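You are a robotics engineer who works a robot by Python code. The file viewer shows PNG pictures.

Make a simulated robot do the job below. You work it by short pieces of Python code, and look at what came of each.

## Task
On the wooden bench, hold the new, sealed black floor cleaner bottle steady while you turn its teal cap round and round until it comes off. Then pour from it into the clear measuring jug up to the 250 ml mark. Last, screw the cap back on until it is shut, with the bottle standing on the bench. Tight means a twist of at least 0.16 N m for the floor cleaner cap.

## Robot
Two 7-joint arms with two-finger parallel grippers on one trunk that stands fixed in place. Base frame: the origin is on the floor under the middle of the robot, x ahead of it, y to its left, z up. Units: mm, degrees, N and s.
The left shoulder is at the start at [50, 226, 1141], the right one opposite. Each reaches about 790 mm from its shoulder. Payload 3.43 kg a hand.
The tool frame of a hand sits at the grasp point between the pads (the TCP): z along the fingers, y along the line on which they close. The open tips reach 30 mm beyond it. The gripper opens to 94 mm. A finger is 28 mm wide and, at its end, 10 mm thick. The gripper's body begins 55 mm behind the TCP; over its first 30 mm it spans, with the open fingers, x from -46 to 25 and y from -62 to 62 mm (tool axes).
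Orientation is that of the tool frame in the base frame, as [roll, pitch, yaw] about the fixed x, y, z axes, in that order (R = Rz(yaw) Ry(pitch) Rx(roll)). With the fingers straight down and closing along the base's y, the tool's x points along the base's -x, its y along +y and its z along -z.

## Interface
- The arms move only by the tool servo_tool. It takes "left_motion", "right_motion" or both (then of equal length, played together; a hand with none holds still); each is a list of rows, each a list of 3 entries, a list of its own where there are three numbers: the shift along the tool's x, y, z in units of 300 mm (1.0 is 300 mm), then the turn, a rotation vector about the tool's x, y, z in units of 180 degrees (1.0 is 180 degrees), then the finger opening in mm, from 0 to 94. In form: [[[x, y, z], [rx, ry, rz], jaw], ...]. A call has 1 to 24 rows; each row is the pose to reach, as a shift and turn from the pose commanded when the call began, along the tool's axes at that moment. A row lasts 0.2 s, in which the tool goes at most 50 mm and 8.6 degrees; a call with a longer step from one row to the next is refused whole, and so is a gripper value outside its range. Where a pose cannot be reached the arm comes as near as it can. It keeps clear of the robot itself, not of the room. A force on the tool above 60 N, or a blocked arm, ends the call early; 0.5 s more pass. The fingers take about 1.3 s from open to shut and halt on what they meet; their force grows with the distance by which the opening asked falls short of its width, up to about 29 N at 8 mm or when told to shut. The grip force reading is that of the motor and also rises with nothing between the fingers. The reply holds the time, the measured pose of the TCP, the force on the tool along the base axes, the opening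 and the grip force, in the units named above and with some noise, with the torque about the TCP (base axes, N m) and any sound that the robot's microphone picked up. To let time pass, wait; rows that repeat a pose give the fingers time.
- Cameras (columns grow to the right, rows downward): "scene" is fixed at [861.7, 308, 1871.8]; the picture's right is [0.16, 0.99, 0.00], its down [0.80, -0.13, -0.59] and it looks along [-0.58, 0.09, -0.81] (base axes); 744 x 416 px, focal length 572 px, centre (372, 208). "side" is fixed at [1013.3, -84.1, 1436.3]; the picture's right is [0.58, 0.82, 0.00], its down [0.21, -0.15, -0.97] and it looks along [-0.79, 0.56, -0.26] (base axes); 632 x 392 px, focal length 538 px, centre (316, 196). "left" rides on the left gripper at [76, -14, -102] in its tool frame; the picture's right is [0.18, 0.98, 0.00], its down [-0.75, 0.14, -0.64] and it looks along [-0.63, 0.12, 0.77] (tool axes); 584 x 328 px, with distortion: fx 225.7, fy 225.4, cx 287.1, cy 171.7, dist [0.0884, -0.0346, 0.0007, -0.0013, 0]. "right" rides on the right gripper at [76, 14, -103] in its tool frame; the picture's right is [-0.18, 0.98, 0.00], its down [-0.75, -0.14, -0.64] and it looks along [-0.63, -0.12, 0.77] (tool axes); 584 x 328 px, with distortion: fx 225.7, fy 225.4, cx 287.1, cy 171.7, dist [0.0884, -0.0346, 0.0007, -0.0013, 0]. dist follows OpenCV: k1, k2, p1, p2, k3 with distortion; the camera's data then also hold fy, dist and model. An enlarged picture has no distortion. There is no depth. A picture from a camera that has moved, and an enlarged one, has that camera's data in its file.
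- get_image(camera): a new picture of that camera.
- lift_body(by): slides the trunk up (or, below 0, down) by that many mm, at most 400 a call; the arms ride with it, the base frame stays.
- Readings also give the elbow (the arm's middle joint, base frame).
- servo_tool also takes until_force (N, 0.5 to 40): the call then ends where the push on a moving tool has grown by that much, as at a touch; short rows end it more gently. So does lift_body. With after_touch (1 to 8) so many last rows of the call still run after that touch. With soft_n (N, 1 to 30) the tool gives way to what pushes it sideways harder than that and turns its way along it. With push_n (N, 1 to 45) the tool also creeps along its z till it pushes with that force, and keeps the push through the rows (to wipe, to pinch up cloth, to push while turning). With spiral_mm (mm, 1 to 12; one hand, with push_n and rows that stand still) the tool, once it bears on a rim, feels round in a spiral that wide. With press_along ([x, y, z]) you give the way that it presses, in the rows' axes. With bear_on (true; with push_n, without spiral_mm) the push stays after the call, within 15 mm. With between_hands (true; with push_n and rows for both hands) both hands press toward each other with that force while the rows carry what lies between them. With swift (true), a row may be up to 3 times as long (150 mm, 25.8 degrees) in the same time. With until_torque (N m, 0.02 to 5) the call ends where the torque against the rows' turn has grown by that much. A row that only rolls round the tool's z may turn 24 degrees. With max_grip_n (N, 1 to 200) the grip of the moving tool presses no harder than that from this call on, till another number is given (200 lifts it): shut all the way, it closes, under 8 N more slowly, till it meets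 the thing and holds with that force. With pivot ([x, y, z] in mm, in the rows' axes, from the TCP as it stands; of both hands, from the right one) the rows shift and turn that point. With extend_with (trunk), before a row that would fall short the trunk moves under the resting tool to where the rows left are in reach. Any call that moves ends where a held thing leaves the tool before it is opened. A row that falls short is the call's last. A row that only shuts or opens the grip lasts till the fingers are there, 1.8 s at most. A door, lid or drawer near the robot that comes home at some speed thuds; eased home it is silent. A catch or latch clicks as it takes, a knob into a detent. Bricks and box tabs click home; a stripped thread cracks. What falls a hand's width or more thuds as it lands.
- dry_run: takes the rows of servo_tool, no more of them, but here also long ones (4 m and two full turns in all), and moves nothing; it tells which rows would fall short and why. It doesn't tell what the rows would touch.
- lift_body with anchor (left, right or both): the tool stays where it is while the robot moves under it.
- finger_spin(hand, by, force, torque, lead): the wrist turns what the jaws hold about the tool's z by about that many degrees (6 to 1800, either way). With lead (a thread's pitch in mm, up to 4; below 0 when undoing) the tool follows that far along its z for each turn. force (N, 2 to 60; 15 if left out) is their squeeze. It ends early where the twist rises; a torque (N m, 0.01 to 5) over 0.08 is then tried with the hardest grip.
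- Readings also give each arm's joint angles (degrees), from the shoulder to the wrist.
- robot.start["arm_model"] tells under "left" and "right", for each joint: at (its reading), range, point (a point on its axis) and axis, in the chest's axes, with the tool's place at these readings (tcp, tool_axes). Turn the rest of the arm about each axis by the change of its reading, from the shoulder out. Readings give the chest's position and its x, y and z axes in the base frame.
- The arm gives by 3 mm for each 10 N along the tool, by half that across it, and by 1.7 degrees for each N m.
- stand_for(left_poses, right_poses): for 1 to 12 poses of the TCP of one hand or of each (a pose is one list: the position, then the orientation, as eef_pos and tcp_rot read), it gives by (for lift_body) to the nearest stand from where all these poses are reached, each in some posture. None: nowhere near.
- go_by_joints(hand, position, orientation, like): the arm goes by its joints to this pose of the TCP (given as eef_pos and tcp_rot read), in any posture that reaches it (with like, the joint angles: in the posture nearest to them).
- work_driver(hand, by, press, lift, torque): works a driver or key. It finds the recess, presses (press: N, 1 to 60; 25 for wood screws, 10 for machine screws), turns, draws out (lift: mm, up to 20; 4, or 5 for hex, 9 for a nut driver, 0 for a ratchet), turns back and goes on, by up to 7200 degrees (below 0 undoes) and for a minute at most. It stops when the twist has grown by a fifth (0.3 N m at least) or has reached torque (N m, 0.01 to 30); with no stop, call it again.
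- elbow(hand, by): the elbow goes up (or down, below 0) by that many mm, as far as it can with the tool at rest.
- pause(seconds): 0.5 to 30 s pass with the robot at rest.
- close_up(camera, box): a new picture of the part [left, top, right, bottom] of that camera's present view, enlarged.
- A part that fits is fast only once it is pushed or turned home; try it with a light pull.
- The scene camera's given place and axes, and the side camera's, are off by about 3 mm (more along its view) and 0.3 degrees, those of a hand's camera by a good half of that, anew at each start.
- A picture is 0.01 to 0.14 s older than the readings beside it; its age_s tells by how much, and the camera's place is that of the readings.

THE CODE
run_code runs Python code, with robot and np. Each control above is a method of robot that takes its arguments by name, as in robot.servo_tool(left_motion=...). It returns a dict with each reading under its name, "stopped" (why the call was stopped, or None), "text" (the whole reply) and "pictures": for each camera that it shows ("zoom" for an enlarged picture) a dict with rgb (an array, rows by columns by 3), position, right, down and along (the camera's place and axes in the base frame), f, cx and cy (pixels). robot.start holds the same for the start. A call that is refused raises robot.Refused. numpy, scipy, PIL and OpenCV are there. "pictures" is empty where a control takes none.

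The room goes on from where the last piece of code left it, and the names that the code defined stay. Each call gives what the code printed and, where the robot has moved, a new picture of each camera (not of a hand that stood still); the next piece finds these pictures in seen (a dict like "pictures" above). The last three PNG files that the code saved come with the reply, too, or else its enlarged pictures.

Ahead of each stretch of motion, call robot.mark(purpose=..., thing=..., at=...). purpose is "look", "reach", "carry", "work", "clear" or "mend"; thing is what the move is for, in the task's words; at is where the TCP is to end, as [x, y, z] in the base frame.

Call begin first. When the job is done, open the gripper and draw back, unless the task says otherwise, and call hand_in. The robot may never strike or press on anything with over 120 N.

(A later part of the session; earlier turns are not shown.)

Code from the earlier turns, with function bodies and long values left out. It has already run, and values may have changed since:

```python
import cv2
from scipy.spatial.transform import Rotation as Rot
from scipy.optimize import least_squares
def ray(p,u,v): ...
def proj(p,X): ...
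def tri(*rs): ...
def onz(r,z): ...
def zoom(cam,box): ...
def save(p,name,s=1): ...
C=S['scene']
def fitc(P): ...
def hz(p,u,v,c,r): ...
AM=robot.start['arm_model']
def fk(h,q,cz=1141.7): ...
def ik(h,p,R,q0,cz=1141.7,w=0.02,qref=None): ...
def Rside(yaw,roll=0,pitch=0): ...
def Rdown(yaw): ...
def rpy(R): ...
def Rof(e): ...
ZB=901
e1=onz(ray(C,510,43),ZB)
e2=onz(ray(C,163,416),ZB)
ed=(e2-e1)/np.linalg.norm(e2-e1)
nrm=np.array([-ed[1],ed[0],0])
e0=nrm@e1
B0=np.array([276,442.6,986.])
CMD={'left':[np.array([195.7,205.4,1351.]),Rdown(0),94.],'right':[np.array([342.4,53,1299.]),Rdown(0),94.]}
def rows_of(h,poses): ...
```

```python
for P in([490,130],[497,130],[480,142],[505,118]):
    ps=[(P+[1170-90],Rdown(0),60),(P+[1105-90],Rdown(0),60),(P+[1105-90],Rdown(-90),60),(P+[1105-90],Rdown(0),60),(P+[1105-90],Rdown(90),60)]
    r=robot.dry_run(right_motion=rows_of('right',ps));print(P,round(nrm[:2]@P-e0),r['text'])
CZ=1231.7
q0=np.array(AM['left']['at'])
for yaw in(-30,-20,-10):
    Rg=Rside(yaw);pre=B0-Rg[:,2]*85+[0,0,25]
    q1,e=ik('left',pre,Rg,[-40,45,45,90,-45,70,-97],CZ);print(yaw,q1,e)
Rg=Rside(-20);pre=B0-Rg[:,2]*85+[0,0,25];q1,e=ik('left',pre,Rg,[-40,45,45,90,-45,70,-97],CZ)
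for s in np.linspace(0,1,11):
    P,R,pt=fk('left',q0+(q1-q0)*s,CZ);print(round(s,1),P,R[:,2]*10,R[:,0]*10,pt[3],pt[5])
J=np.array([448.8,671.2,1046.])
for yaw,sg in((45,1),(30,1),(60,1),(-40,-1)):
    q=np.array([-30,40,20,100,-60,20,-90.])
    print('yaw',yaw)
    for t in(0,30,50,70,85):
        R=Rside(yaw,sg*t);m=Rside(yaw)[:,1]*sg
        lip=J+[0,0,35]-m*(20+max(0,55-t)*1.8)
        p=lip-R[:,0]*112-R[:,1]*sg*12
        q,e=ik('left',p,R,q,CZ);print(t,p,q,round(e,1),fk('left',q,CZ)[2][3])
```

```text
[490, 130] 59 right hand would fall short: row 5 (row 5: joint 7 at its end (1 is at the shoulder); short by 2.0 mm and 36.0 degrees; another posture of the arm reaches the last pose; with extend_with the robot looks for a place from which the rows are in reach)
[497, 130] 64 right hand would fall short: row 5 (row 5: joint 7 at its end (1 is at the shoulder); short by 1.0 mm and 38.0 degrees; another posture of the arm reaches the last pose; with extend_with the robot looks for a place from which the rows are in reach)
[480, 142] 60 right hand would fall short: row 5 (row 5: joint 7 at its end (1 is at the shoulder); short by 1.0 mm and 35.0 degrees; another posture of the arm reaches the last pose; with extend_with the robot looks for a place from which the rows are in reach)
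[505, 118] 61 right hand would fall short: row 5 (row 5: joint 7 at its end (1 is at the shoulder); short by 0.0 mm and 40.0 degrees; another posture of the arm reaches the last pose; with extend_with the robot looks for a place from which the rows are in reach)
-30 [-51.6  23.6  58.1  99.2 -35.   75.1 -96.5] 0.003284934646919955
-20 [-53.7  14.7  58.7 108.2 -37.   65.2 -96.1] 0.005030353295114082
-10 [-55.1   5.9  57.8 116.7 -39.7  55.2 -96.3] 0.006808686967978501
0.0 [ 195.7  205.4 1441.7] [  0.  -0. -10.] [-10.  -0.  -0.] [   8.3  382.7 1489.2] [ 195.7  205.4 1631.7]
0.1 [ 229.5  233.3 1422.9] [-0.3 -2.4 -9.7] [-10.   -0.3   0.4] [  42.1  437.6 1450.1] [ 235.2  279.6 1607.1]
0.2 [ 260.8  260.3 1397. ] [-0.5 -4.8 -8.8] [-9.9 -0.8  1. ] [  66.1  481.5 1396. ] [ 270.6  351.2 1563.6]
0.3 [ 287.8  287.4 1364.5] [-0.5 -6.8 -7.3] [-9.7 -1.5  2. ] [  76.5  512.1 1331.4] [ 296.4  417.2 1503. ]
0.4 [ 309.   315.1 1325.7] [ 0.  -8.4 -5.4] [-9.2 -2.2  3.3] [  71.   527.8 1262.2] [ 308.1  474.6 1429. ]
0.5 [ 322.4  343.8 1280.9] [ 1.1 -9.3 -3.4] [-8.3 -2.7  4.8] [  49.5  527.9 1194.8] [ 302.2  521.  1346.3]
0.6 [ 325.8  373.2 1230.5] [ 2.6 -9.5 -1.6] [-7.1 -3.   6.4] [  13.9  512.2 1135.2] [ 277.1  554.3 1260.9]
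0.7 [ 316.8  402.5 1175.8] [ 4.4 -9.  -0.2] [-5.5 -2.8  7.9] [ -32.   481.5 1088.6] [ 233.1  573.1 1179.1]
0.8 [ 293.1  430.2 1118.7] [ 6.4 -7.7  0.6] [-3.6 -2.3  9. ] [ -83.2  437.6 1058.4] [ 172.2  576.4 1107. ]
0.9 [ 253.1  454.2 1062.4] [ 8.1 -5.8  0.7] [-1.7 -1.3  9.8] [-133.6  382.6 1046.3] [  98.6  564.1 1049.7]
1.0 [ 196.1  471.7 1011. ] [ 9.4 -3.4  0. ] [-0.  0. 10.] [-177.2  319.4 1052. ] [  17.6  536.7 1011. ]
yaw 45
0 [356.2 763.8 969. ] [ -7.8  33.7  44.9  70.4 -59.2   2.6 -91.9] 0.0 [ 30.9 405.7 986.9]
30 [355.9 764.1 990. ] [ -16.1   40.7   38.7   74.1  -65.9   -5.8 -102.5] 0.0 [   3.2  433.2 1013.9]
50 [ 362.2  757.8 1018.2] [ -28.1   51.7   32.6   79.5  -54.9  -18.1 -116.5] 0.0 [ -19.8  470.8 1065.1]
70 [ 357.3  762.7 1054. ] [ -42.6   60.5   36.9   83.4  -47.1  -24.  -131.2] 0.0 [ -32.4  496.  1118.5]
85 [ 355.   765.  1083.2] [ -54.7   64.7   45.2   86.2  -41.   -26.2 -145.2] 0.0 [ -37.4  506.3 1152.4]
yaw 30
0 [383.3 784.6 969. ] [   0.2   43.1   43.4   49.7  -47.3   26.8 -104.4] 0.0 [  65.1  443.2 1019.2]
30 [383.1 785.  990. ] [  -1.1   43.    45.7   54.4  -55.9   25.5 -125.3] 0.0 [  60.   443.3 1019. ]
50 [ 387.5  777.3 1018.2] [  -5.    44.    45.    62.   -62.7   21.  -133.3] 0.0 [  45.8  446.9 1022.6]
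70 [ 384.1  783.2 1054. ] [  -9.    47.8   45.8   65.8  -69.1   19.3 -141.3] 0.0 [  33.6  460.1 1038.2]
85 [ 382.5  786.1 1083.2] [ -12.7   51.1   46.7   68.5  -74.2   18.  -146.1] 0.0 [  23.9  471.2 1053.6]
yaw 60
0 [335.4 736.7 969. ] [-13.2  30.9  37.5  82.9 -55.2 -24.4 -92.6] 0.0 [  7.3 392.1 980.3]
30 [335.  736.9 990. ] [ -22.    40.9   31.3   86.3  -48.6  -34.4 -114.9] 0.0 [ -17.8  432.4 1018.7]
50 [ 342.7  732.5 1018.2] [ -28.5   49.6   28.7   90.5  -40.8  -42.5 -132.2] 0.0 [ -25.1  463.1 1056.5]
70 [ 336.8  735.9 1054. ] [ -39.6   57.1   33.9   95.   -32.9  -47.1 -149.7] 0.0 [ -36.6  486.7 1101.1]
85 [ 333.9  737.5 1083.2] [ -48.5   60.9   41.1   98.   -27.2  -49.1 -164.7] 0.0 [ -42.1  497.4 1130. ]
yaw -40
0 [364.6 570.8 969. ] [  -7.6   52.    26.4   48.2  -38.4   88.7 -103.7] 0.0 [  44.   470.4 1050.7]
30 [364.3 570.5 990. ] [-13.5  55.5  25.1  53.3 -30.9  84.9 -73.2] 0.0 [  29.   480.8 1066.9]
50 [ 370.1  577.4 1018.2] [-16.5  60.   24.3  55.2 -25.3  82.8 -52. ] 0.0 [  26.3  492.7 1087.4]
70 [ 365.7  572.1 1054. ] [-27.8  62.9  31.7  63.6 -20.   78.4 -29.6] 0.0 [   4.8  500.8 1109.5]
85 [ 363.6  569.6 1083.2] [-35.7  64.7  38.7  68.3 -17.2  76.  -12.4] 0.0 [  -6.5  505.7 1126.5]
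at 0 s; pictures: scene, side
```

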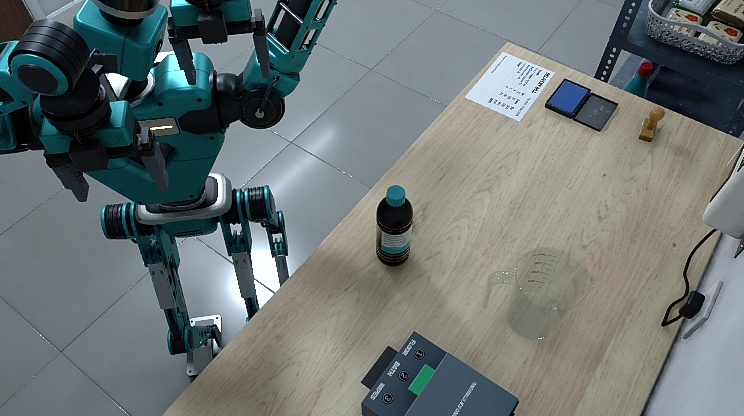

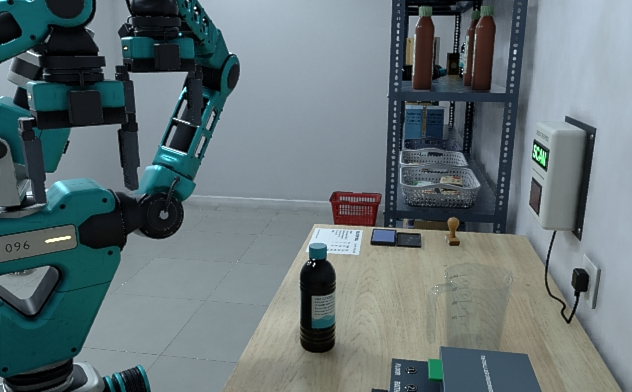

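```python
def show(r,hs=('left','right')):
    print('t',r.get('clock'),'stopped:',r['stopped'],'chest',r.get('chest position'))
    for h in hs:
        if h+'_eef_pos' in r:
            print(' ',h,r[h+'_eef_pos'],r[h+'_tcp_rot'],'F',r.get(h+'_contact_force'),'T',r.get(h+'_torque'),'w',r.get(h+'_grip_width'),r.get(h+'_gripper_force'),'q',r.get(h+'_joint angles'),'el',r.get(h+'_elbow'))
def bez(P,s):
    P=[np.array(p,float) for p in P]
    while len(P)>1: P=[a+(b-a)*s for a,b in zip(P,P[1:])]
    return P[0]
def slerp(A,B,s): return A@Rot.from_rotvec(Rot.from_matrix(A.T@B).as_rotvec()*s).as_matrix()
def sample(fn,dp=45,da=8,ease=(2,2),n=None):
    ss=np.linspace(0,1,401);ps=[fn(s) for s in ss]
    c=np.r_[0,np.cumsum([max(np.linalg.norm(b[0]-a[0])/dp,np.degrees(Rot.from_matrix(a[1].T@b[1]).magnitude())/da,1e-9) for a,b in zip(ps,ps[1:])])]
    def wts(n): return np.array([min(1,(i+1)/(ease[0]+1),(n-i)/(ease[1]+1)) for i in range(n)])
    if n is None:
        n=1
        while wts(n).sum()<c[-1]: n+=1
    w=np.cumsum(wts(n));return [fn(s) for s in np.interp(w/w[-1]*c[-1],c,ss)]
robot.mark(purpose='reach',thing='floor cleaner bottle',at=[276,443,986])
r=robot.lift_body(by=90);show(r);print(r['text'])
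for h in CMD: CMD[h][0]=CMD[h][0]+[0,0,90]
Rg=Rside(-15);pre=B0-Rg[:,2]*80+[0,0,10]
q1,e=ik('left',pre,Rg,[-40,45,45,90,-45,70,-97],CZ)
p0=CMD['left'][0].copy()
def f1(s): return bez([p0,[270,340,1350],[130,490,1130],pre],s),fk('left',q0+(q1-q0)*s,CZ)[1],94
path1=sample(f1,48,8.4,(1,1));print(len(path1))
q=q0
for p,R,j in path1:
    q,e=ik('left',p,R,q,CZ);print(p,q,round(e,1))
if len(path1)<=24: print(robot.dry_run(left_motion=rows_of('left',path1))['text'])
```

```text
t 1.6 stopped: None chest [0.5, -0.5, 1231.0]
  left [196.0, 205.9, 1442.0] [180.0, -0.1, 179.9] F [0.5, -0.1, 0.1] T [-0.04, 0.01, 0.0] w 93.8 0.1 q [12.4, 146.3, 43.4, 97.0, -15.7, 115.1, -135.4] el [10.8, 384.8, 1489.5]
  right [343.6, 53.5, 1388.2] [179.9, 0.0, -180.0] F [0.6, -0.5, 0.3] T [0.01, -0.04, 0.03] w 94.1 0.0 q [133.3, -1.6, -78.9, 62.3, -52.5, 115.1, -103.0] el [267.1, -199.4, 1441.1]
clock: 1.6
left_eef_pos: [196.0, 205.9, 1442.0]
left_tcp_rot: [180.0, -0.1, 179.9]
left_contact_force: [0.5, -0.1, 0.1]
left_torque: [-0.04, 0.01, 0.0]
left_grip_width: 93.8
left_gripper_force: 0.1
left_joint angles: [12.4, 146.3, 43.4, 97.0, -15.7, 115.1, -135.4]
left_elbow: [10.8, 384.8, 1489.5]
right_eef_pos: [343.6, 53.5, 1388.2]
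right_tcp_rot: [179.9, 0.0, -180.0]
right_contact_force: [0.6, -0.5, 0.3]
right_torque: [0.01, -0.04, 0.03]
right_grip_width: 94.1
right_gripper_force: 0.0
right_joint angles: [133.3, -1.6, -78.9, 62.3, -52.5, 115.1, -103.0]
right_elbow: [267.1, -199.4, 1441.1]
trunk travel left (down, up): [-259.0, 8.0]
chest position: [0.5, -0.5, 1231.0]
chest axes: [[1.0, 0.0, -0.0002], [0.0, 1.0, -0.0001], [0.0002, 0.0001, 1.0]]
23
[ 201.4  216.7 1433.1] [  12.5  142.4   41.8   98.7  -15.9  113.2 -135.3] 0.0
[ 209.9  238.8 1416. ] [  13.4  134.5   38.1  101.8  -16.3  110.1 -134.7] 0.0
[ 215.1  260.4 1397.5] [  15.4  126.1   34.   104.6  -17.   107.9 -133. ] 0.0
[ 217.7  281.2 1377.9] [  18.8  116.8   29.4  107.   -18.3  106.7 -129.7] 0.0
[ 218.   301.2 1357.4] [  24.1  105.1   25.3  109.1  -21.   107.3 -123.3] 0.0
[ 216.8  320.2 1336.2] [  26.4   88.6   29.2  110.6  -25.6  111.3 -110.5] 0.0
[ 214.2  338.3 1314.6] [  19.3   75.7   41.3  111.5  -28.5  115.  -101.1] 0.0
[ 210.7  355.4 1292.6] [   3.4   69.1   56.   111.9  -29.   115.  -100.2] 0.0
[ 206.6  371.4 1270.4] [ -5.6  62.5  63.7 111.7 -29.7 115.  -99.6] 0.0
[ 202.1  386.3 1248.2] [-11.5  56.1  68.1 111.  -30.5 115.  -99.1] 0.0
[ 197.5  400.1 1225.9] [-15.4  50.   70.8 109.9 -31.6 115.  -98.5] 0.0
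[ 193.1  412.7 1203.8] [-17.9  44.2  72.5 108.6 -33.2 115.  -97.4] 0.0
[ 188.9  424.  1181.8] [-20.   39.   73.9 107.1 -34.9 114.6 -96.4] 0.0
[ 185.3  434.2 1160.2] [-22.   34.2  74.9 105.6 -36.8 113.6 -95.6] 0.0
[ 182.4  443.  1138.8] [-23.7  29.8  75.6 104.2 -38.9 112.1 -94.8] 0.0
[ 180.3  450.5 1117.9] [-25.2  25.7  76.  103.2 -41.2 110.  -93.9] 0.0
[ 179.2  456.6 1097.4] [-26.5  21.7  76.3 102.5 -43.6 107.3 -92.8] 0.0
[ 179.4  461.3 1077.4] [-27.6  17.8  76.3 102.5 -46.3 103.9 -91.4] 0.0
[ 180.8  464.5 1058.1] [-28.4  13.8  76.2 103.  -49.2  99.9 -89.7] 0.0
[ 183.8  466.2 1039.4] [-29.    9.8  75.8 104.3 -52.4  95.3 -87.6] 0.0
[ 188.4  466.3 1021.4] [-29.4   5.7  75.1 106.4 -56.2  90.  -85.1] 0.0
[ 194.8  464.7 1004.3] [-29.5   1.5  74.1 109.1 -60.6  84.3 -82. ] 0.0
[198.7 463.3 996. ] [-29.5  -0.7  73.5 110.7 -63.1  81.2 -80.3] 0.0
every row is in reach
at 2 s; pictures: scene, right, left, side
```

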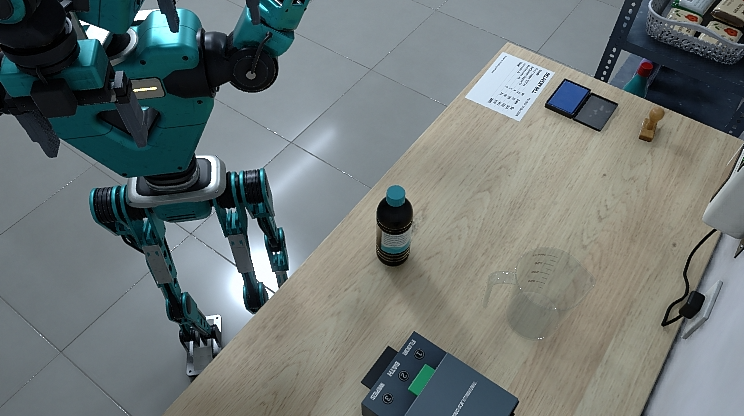

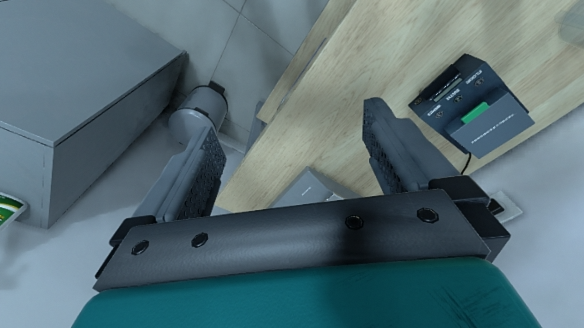

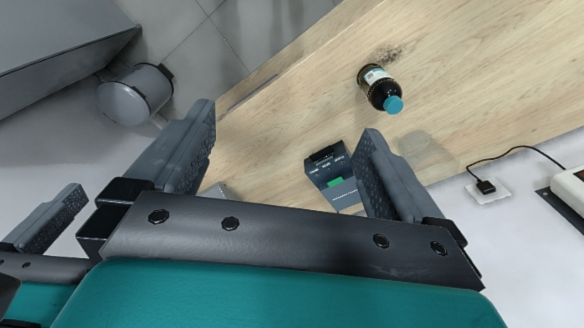

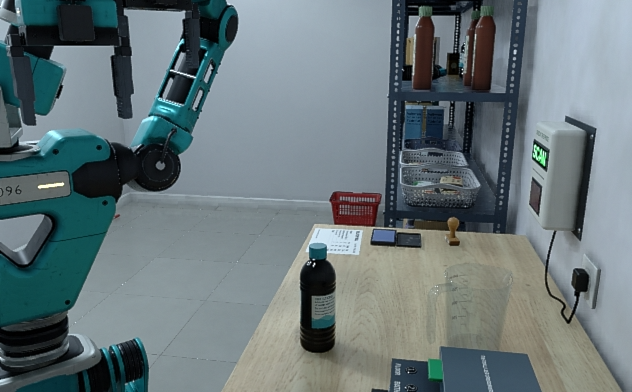

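```python
for uv in((307,167),(275,200),(345,195)): print(onz(ray(seen['right'],*uv),ZB+30))
def clear(path):
    pts=np.array([[x,y,z] for x in(-14,14) for y in(-57,-47,47,57) for z in(30,0,-30)]+[[x,y,-55] for x in(-46,25) for y in(-62,0,62)])
    o=[]
    for p,R,j in path:
        W=pts@R.T+p;rr=np.hypot(W[:,0]-276,W[:,1]-442.6)
        d1=np.hypot(np.maximum(rr-33,0),np.maximum(W[:,2]-1070,0));d2=np.hypot(np.maximum(rr-17,0),np.maximum(W[:,2]-1101,0))
        o.append(min(d1.min(),d2.min()))
    return np.array(o)
print(clear(path1))
pre=B0-Rg[:,2]*85+[0,0,5]
def f1(s): return bez([p0,[290,350,1350],[80,520,1130],pre],s),fk('left',q0+(q1-q0)*s,CZ)[1],94
path1=sample(f1,48,8.4,(1,1));path1[-1]=(pre,Rg,94);print(len(path1),clear(path1))
print(robot.dry_run(left_motion=rows_of('left',path1))['text'])
```

```text
[719.9  48.5 931. ]
[850.3 -84.6 931. ]
[870.4 163.6 931. ]
[340.5 310.1 280.5 252.  224.9 199.6 176.4 155.7 134.7 112.4  98.7  95.7
  89.9  85.1  61.5  41.2  30.8  25.5  26.4  31.5  34.6  35.8  35.6]
23 [339.9 308.5 278.  248.8 221.2 195.6 172.5 152.5 136.2 120.4 112.2 110.5
 107.   89.2  70.4  57.6  53.3  45.1  46.7  48.1  46.8  42.5  39.3]
every row is in reach
at 2 s; pictures: scene, side
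```

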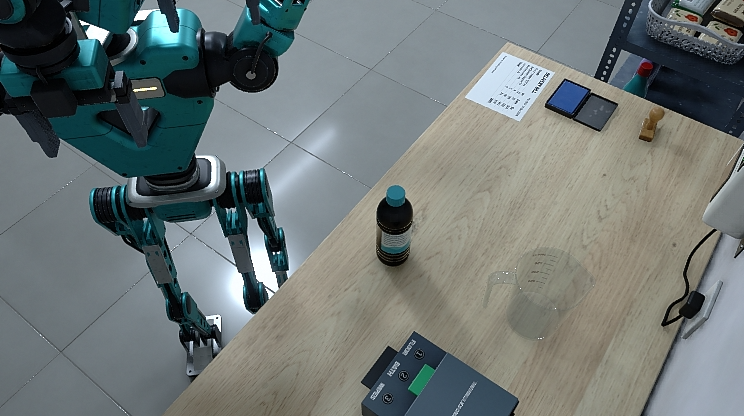

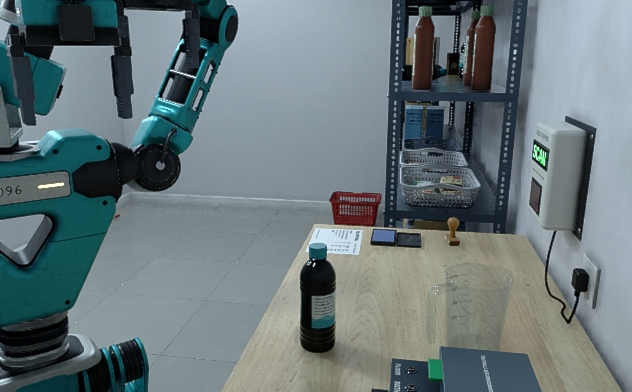

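```python
def move(left=None,right=None,quiet=False,**kw):
    global LAST
    a={}
    if left is not None:a['left_motion']=rows_of('left',left)
    if right is not None:a['right_motion']=rows_of('right',right)
    r=robot.servo_tool(**a,**kw);LAST=r;hs=[]
    for h,ps in(('left',left),('right',right)):
        if ps is None: continue
        hs.append(h)
        if r['stopped'] or 'push_n' in kw or 'soft_n' in kw: CMD[h]=[np.array(r[h+'_eef_pos']),Rof(r[h+'_tcp_rot']),ps[-1][2]]
        else: CMD[h]=[np.array(ps[-1][0],float),ps[-1][1],ps[-1][2]]
    if not quiet:
        show(r,hs)
        ex=[l for l in r['text'].splitlines() if not l.startswith(('clock','left_','right_','trunk','chest'))]
        if ex:print(ex)
    return r
r=move(left=path1);print(pre,Rof(r['left_tcp_rot'])*100)
```

```text
t 6.8 stopped: None chest [-0.7, -0.3, 1231.7]
  left [193.7, 463.9, 992.3] [105.7, -89.9, 59.4] F [0.7, 0.1, -0.5] T [0.03, 0.03, 0.01] w 93.8 0.1 q [-45.9, 6.0, 61.3, 109.6, -47.5, 67.0, -91.9] el [-160.0, 274.1, 1015.5]
["left joints allow a turn about the tool's z of: [90.0, -290.0]"]
[193.9 464.6 991. ] [[  0.1 -25.7  96.6]
 [  0.2 -96.6 -25.7]
 [100.    0.2  -0. ]]
at 7 s; pictures: scene, left, side
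```

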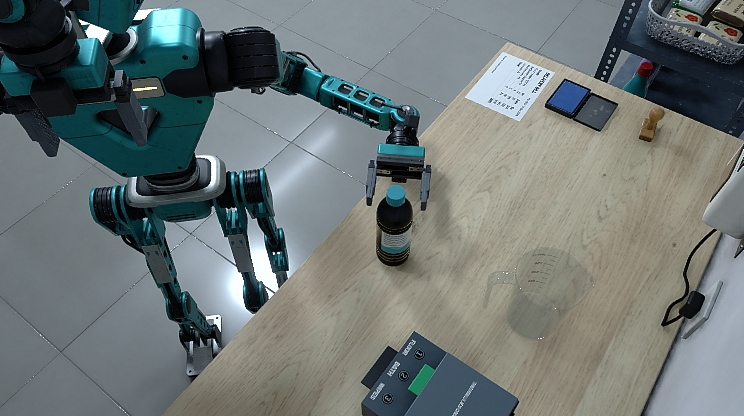

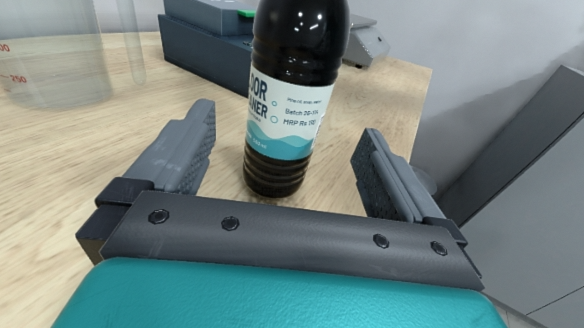

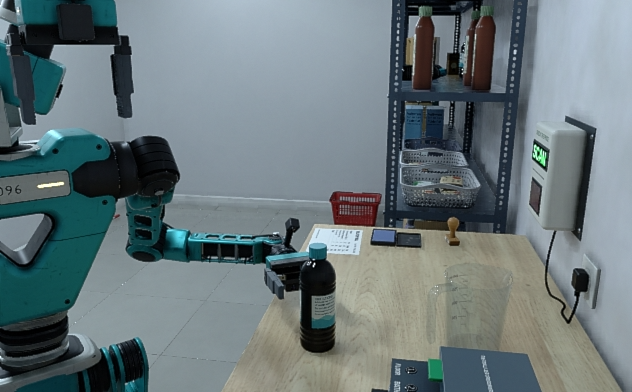

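```python
def circ(c,r,z,n=90):
    a=np.linspace(0,2*np.pi,n);return np.stack([c[0]+r*np.cos(a),c[1]+r*np.sin(a),np.full(n,z)],1)
def overlay(p,sets,name,s=2):
    im=cv2.resize(np.asarray(p['rgb']).astype(np.uint8),None,fx=s,fy=s,interpolation=cv2.INTER_CUBIC)
    cols=[(255,0,0),(0,255,0),(255,255,0),(255,0,255),(0,255,255)]
    for i,X in enumerate(sets):
        for u,v in proj(p,X):
            if abs(u)<5000 and abs(v)<5000: cv2.circle(im,(int(round(u*s)),int(round(v*s))),1,cols[i%5],-1)
    save(im,name)
L0=seen['left']
overlay(L0,[circ(B0,32,1017.3),circ(B0,32,954.5),circ(J,51.3,938.4)],'a.png')
lz=zoom('left',[190,0,410,205]);overlay(lz,[circ(B0,32,1017.3),circ(B0,32,954.5)],'b.png')
```

```text
at 7 s; pictures: a.png, b.png
```

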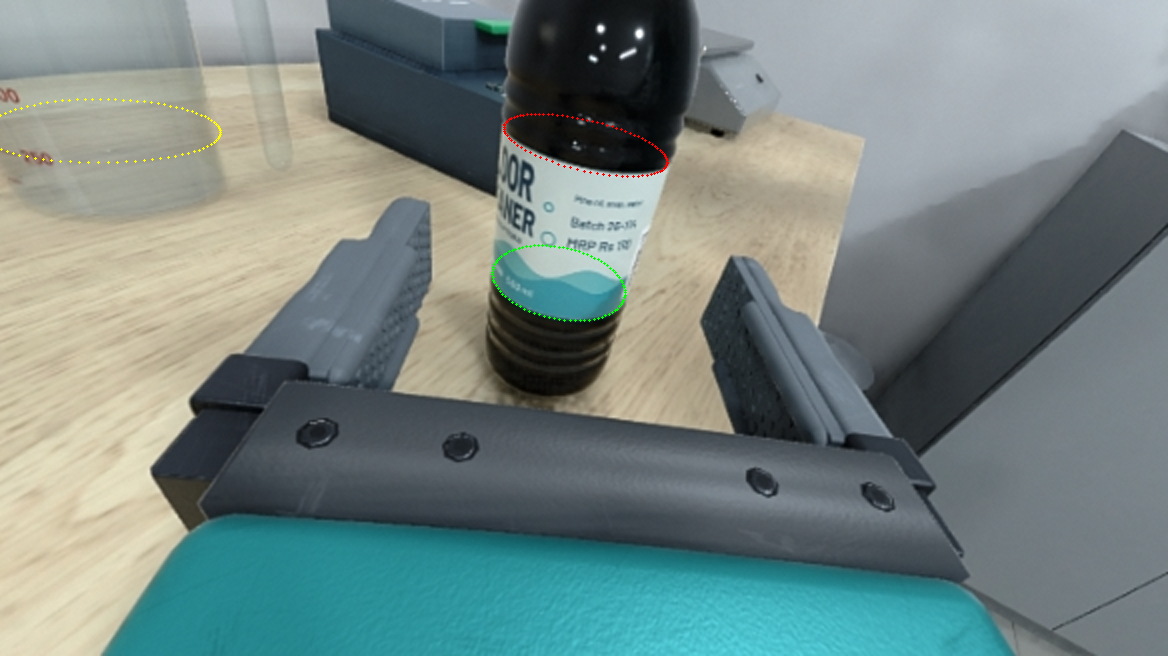

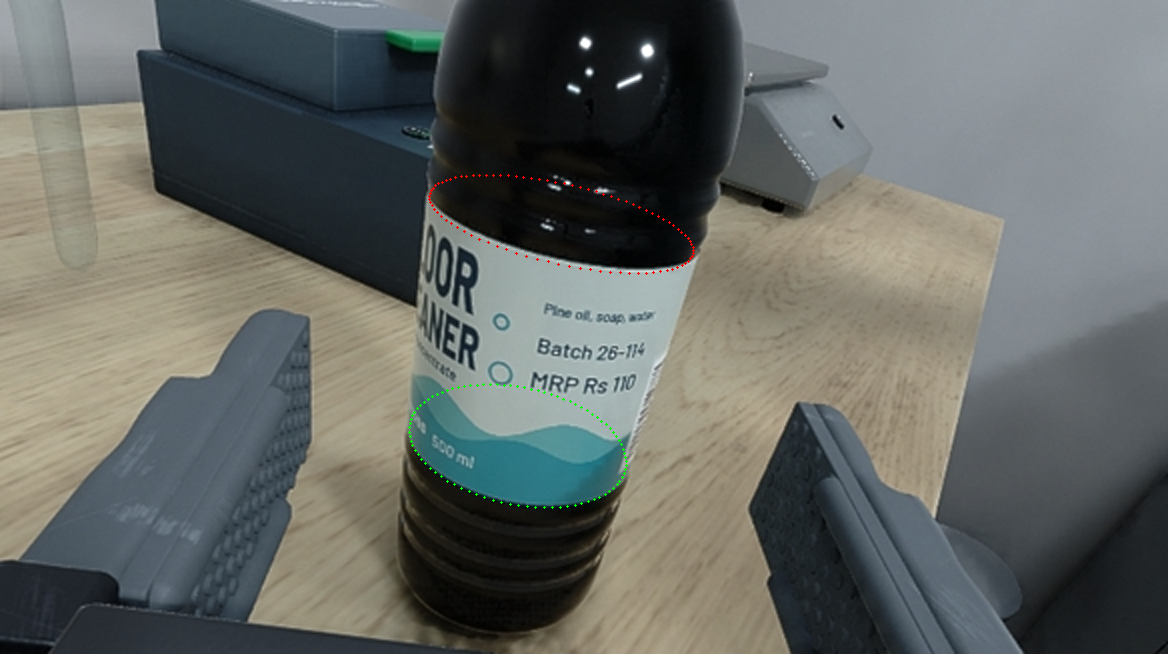

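```python
def line(h,p,R=None,j=None,**kw):
    p0,R0,j0=CMD[h];p=np.array(p,float);R=R0 if R is None else R;j=j0 if j is None else j
    return sample(lambda s:(p0+(p-p0)*s,slerp(R0,R,s),j),**kw)
G0=B0+[0,0.3,-1]
ps=line('left',G0,dp=35,ease=(1,2));print(len(ps))
r=move(left=ps+[(G0,Rg,0)])
print(Rof(r['left_tcp_rot'])*100)
```

```text
4
t 9.2 stopped: None chest [-0.7, -0.3, 1231.7]
  left [275.0, 443.3, 985.5] [103.4, -89.8, 61.5] F [-1.0, 0.2, -0.5] T [0.04, 0.0, -0.01] w 70.5 29.0 q [-38.7, 9.9, 51.3, 112.7, -56.4, 55.2, -87.5] el [-126.3, 293.5, 992.9]
["left joints allow a turn about the tool's z of: [90.0, -300.0]"]
[[  0.2 -26.1  96.5]
 [  0.3 -96.5 -26.1]
 [100.    0.3  -0.1]]
at 9 s; pictures: scene, left, side
```

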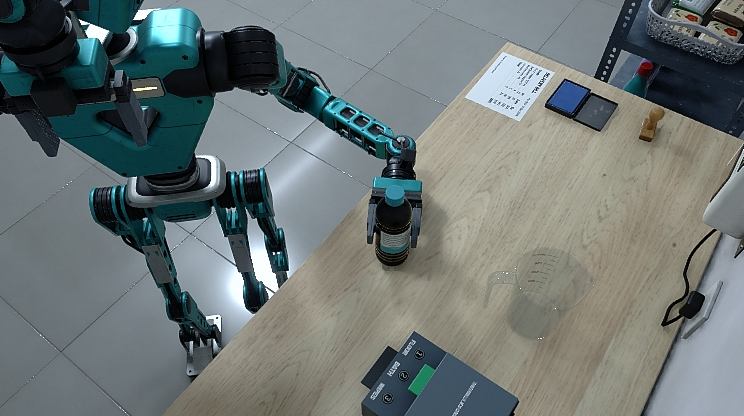

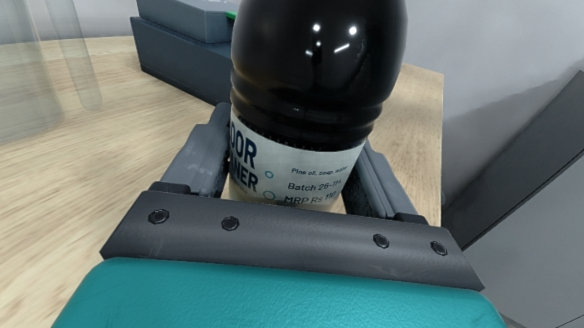

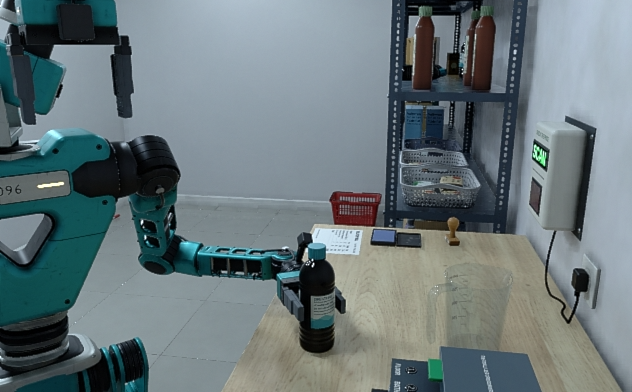

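```python
a=zoom('scene',[345,178,445,272]);b=zoom('side',[260,230,380,365])
save(a,'a.png',1.5);save(b,'b.png',1.5)
g=robot.get_image(camera='left');print(g['text']);save(g['pictures']['left'],'c.png',2)
```

```text
taken
at 9 s; pictures: a.png, b.png, c.png
```

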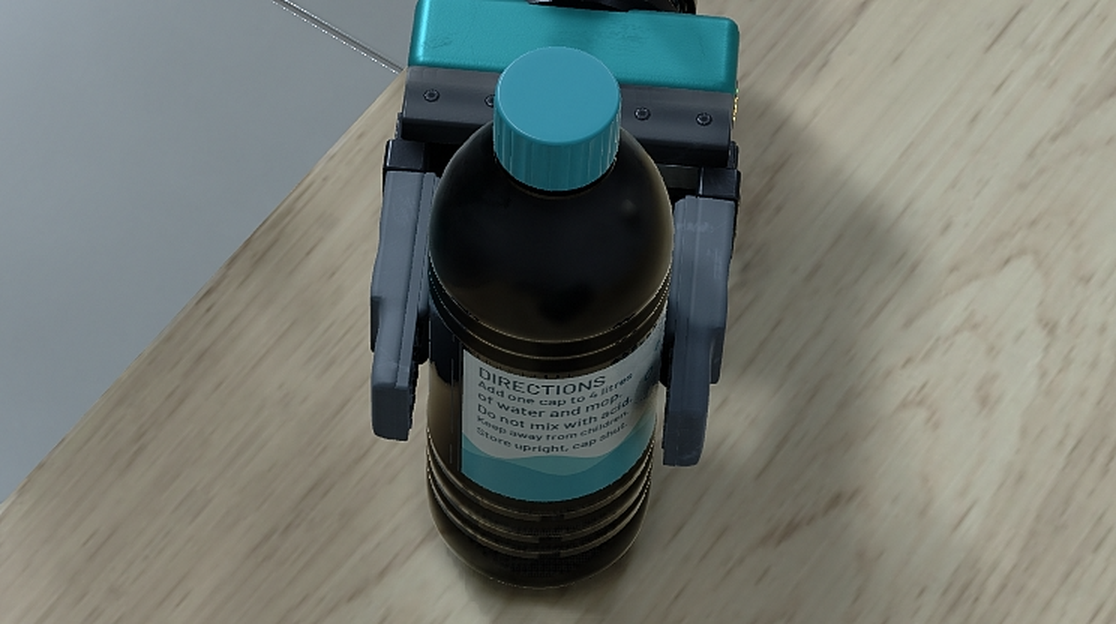

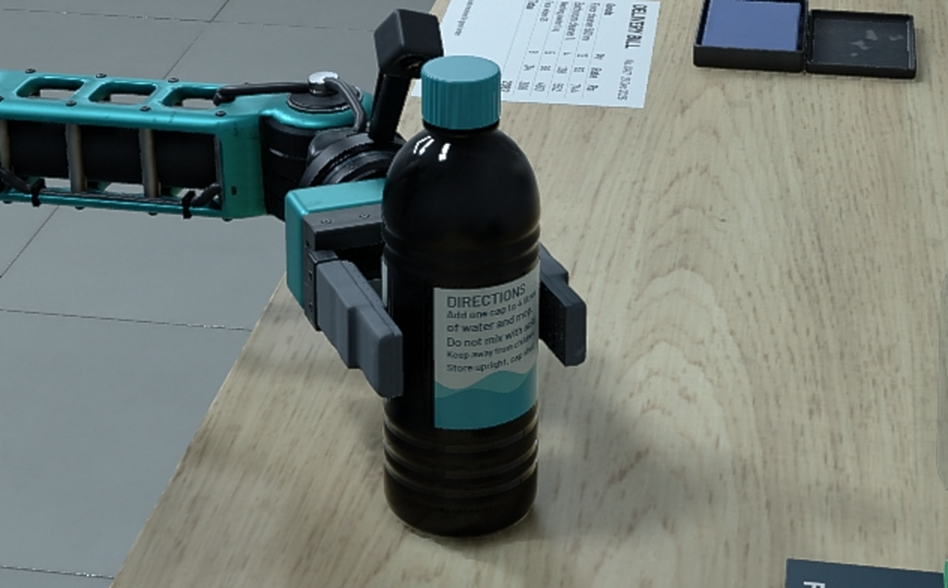

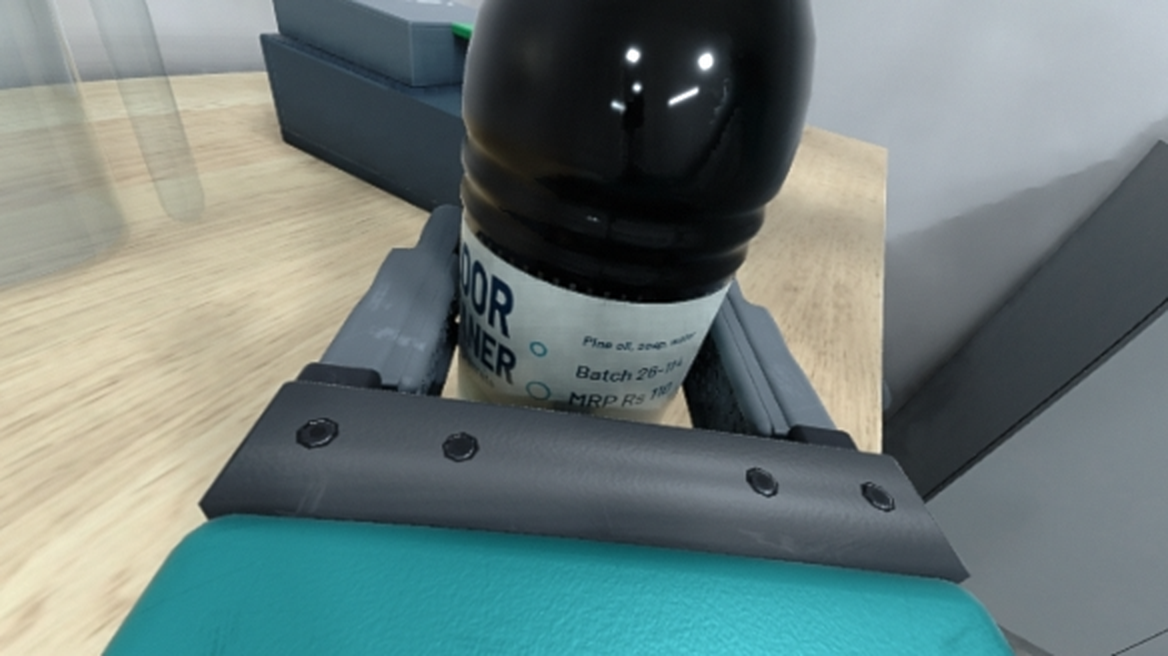

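```python
W=np.array([492,130,985.]);RW=Rside(-40)
def smooth(s): return s*s*(3-2*s)
def fc(s):
    p=bez([G0,G0+[0,0,45],W+[0,0,45],W+[0,0,4]],s);return p,slerp(Rg,RW,smooth(s)),0
pr0,Rr0,_=CMD['right'];RC=Rdown(-67)
HOV=np.array([492,130,1175.])
def fr(s): return bez([pr0,[470,120,1300],HOV],s),slerp(Rr0,RC,s),94+(56-94)*s
pl=sample(fc,36,6,(3,4));prr=sample(fr,n=len(pl),ease=(3,3));print(len(pl),np.array([p[0] for p in pl]))
print(robot.dry_run(left_motion=rows_of('left',pl),right_motion=rows_of('right',prr))['text'])
for uv in((778,693),(722,765),(728,812)): print(onz(ray(C,uv[0]/2,uv[1]/2),915))
```

```text
15 [[ 278.1  439.8  992.5]
 [ 286.7  427.4 1000.7]
 [ 300.8  406.9 1007.5]
 [ 320.2  378.9 1012.9]
 [ 339.6  350.7 1016.3]
 [ 359.2  322.4 1018.2]
 [ 378.7  294.1 1019.2]
 [ 398.3  265.7 1019.1]
 [ 417.9  237.4 1018.1]
 [ 437.4  209.1 1016. ]
 [ 456.9  180.9 1012.3]
 [ 472.3  158.5 1007.6]
 [ 483.6  142.2 1001.9]
 [ 490.3  132.4  995. ]
 [ 492.   130.   989. ]]
every row is in reach
[471.8 400.2 915. ]
[527.7 342.1 915. ]
[567.5 341.2 915. ]
at 9 s; pictures: scene, side
```

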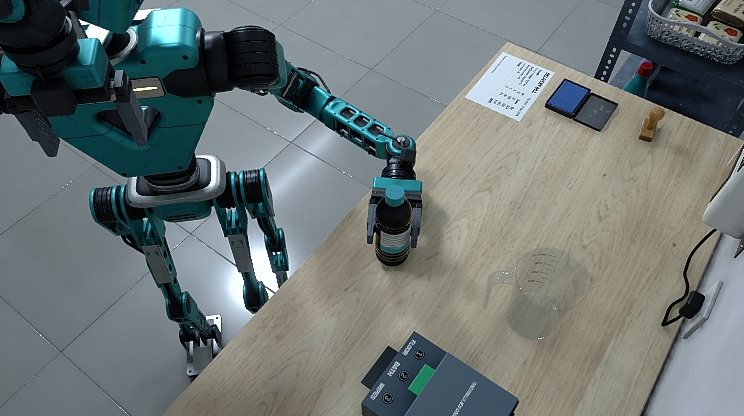

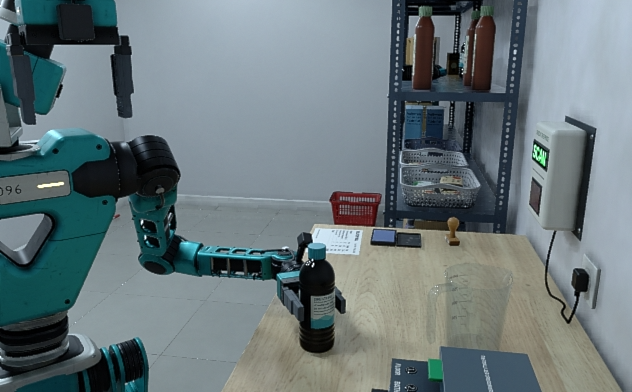

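```python
robot.mark(purpose='carry',thing='floor cleaner bottle',at=[492,130,985])
r=move(left=pl+[(W+[0,0,1],RW,0),(W+[0,0,-0.3],RW,0)],right=sample(fr,n=17,ease=(3,3)))
print(Rof(r['left_tcp_rot'])*100)
za=zoom('side',[150,290,270,392]);zb=zoom('right',[190,70,390,220]);zc=zoom('scene',[160,280,300,416])
for p,n in((za,'a.png'),(zb,'b.png'),(zc,'c.png')): overlay(p,[circ(W,16.3,1100.5,40)],n,1.5)
```

```text
t 13.1 stopped: None chest [-1.1, 0.2, 1232.0]
  left [491.6, 130.6, 986.7] [95.8, -89.8, 44.3] F [0.0, -0.5, 1.3] T [-0.04, 0.14, 0.06] w 70.5 28.9 q [-1.6, 17.1, -8.3, 107.6, -96.6, 29.5, -63.1] el [61.3, 314.0, 941.0]
  right [494.1, 129.9, 1175.3] [-179.8, -0.1, 112.8] F [0.1, 1.1, -0.8] T [-0.01, -0.02, -0.02] w 57.0 0.1 q [113.0, -22.4, -108.2, 32.8, -55.9, 94.2, -59.9] el [303.6, -92.0, 1330.9]
["left joints allow a turn about the tool's z of: [110.0, -200.0]", "right joints allow a turn about the tool's z of: [80.0, -110.0]"]
[[  0.2 -64.1  76.7]
 [  0.2 -76.7 -64.1]
 [100.    0.3  -0. ]]
at 13 s; pictures: scene, right, left, side, a.png, b.png, c.png
```

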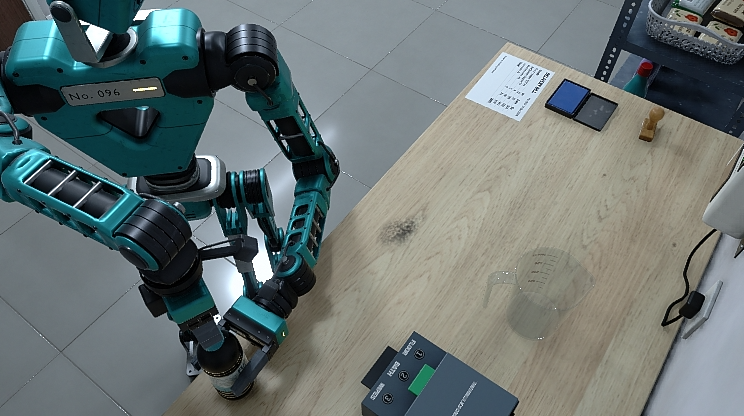

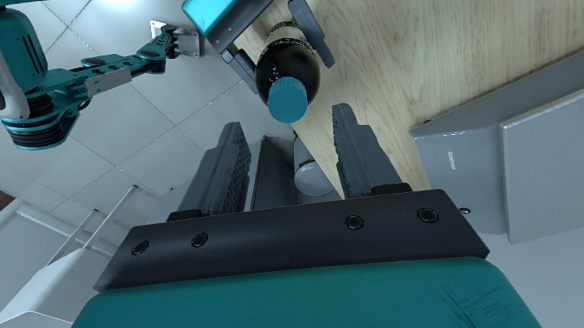

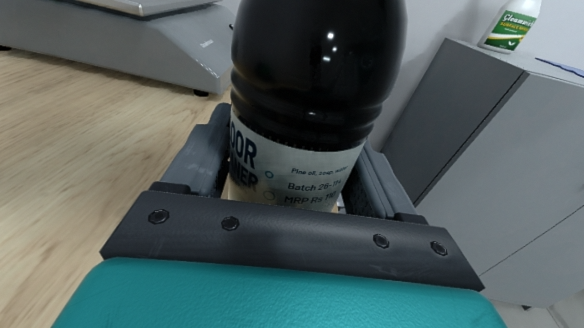

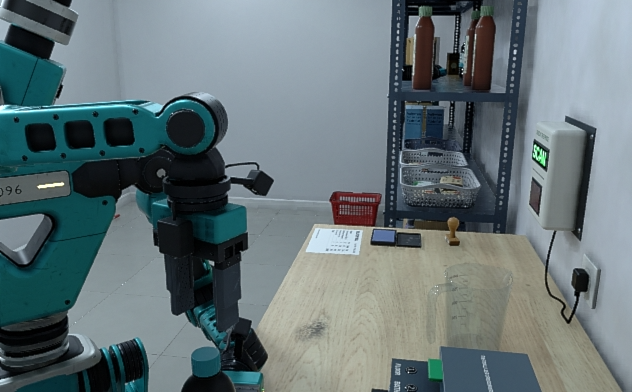

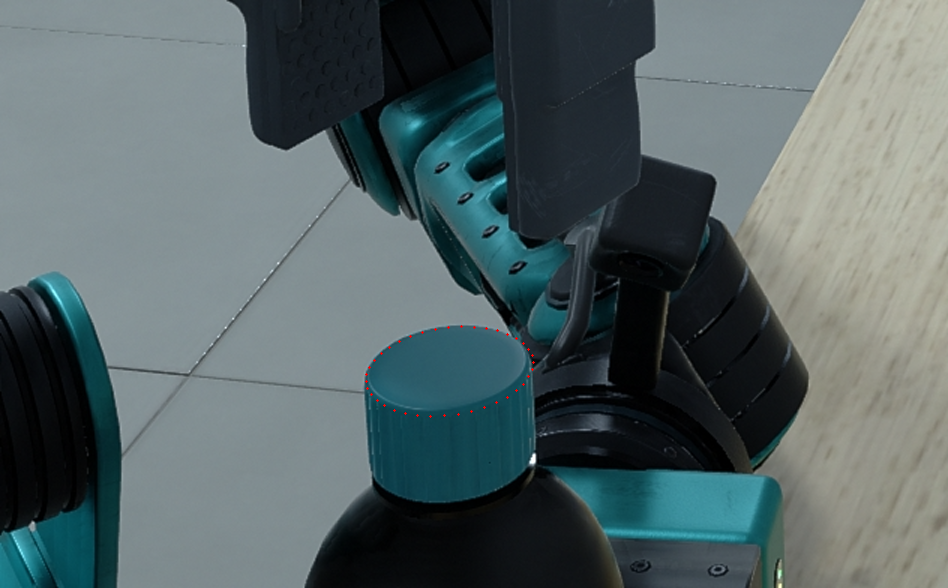

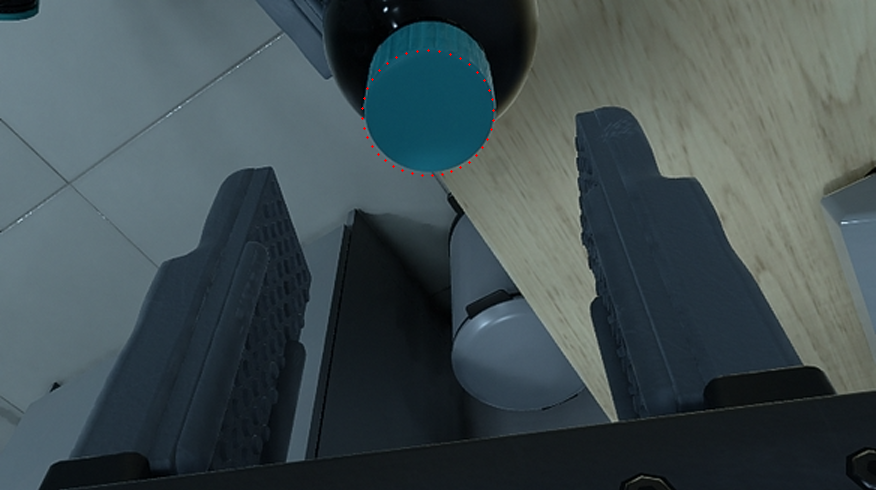

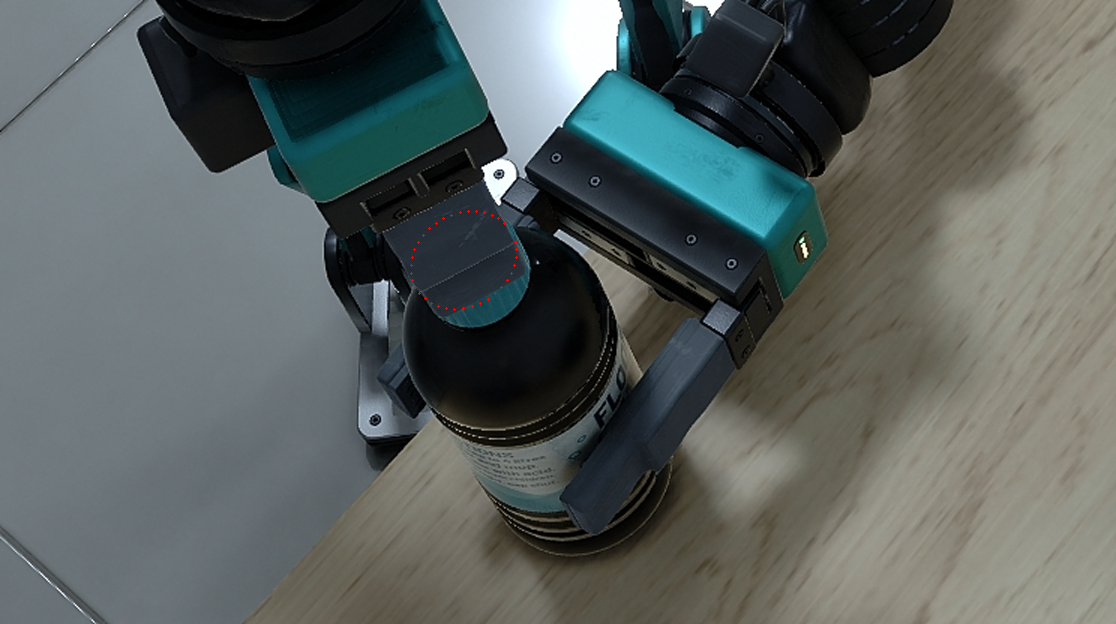

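```python
CW,e=tri(ray(za,447/1.5,367/1.5),ray(zb,429.5/1.5,111/1.5));print(CW,e)
CMD['right']=[np.array(LAST['right_eef_pos'])-[0.3,0,0],Rof(LAST['right_tcp_rot']),56]
GC=np.array([491.9,130.3,1113.])
robot.mark(purpose='reach',thing='teal cap',at=[492,130,1113])
r=move(right=line('right',GC,RC,dp=25,ease=(1,2)))
za=zoom('side',[150,290,270,392]);zb=zoom('right',[190,70,390,220])
save(za,'a.png',1.5);save(zb,'b.png',1.5)
```

```text
[ 491.7  130.6 1100.6] [0.9, 0.9]
t 14.4 stopped: None chest [-1.1, 0.1, 1231.7]
  right [491.5, 131.1, 1111.4] [179.7, 0.2, 112.9] F [0.5, -0.2, -0.6] T [0.04, -0.02, -0.01] w 57.0 0.1 q [109.5, -19.3, -113.0, 43.6, -56.2, 84.4, -55.5] el [316.5, -110.5, 1318.1]
["right joints allow a turn about the tool's z of: [150.0, -120.0]"]
at 14 s; pictures: scene, right, left, side, a.png, b.png
```

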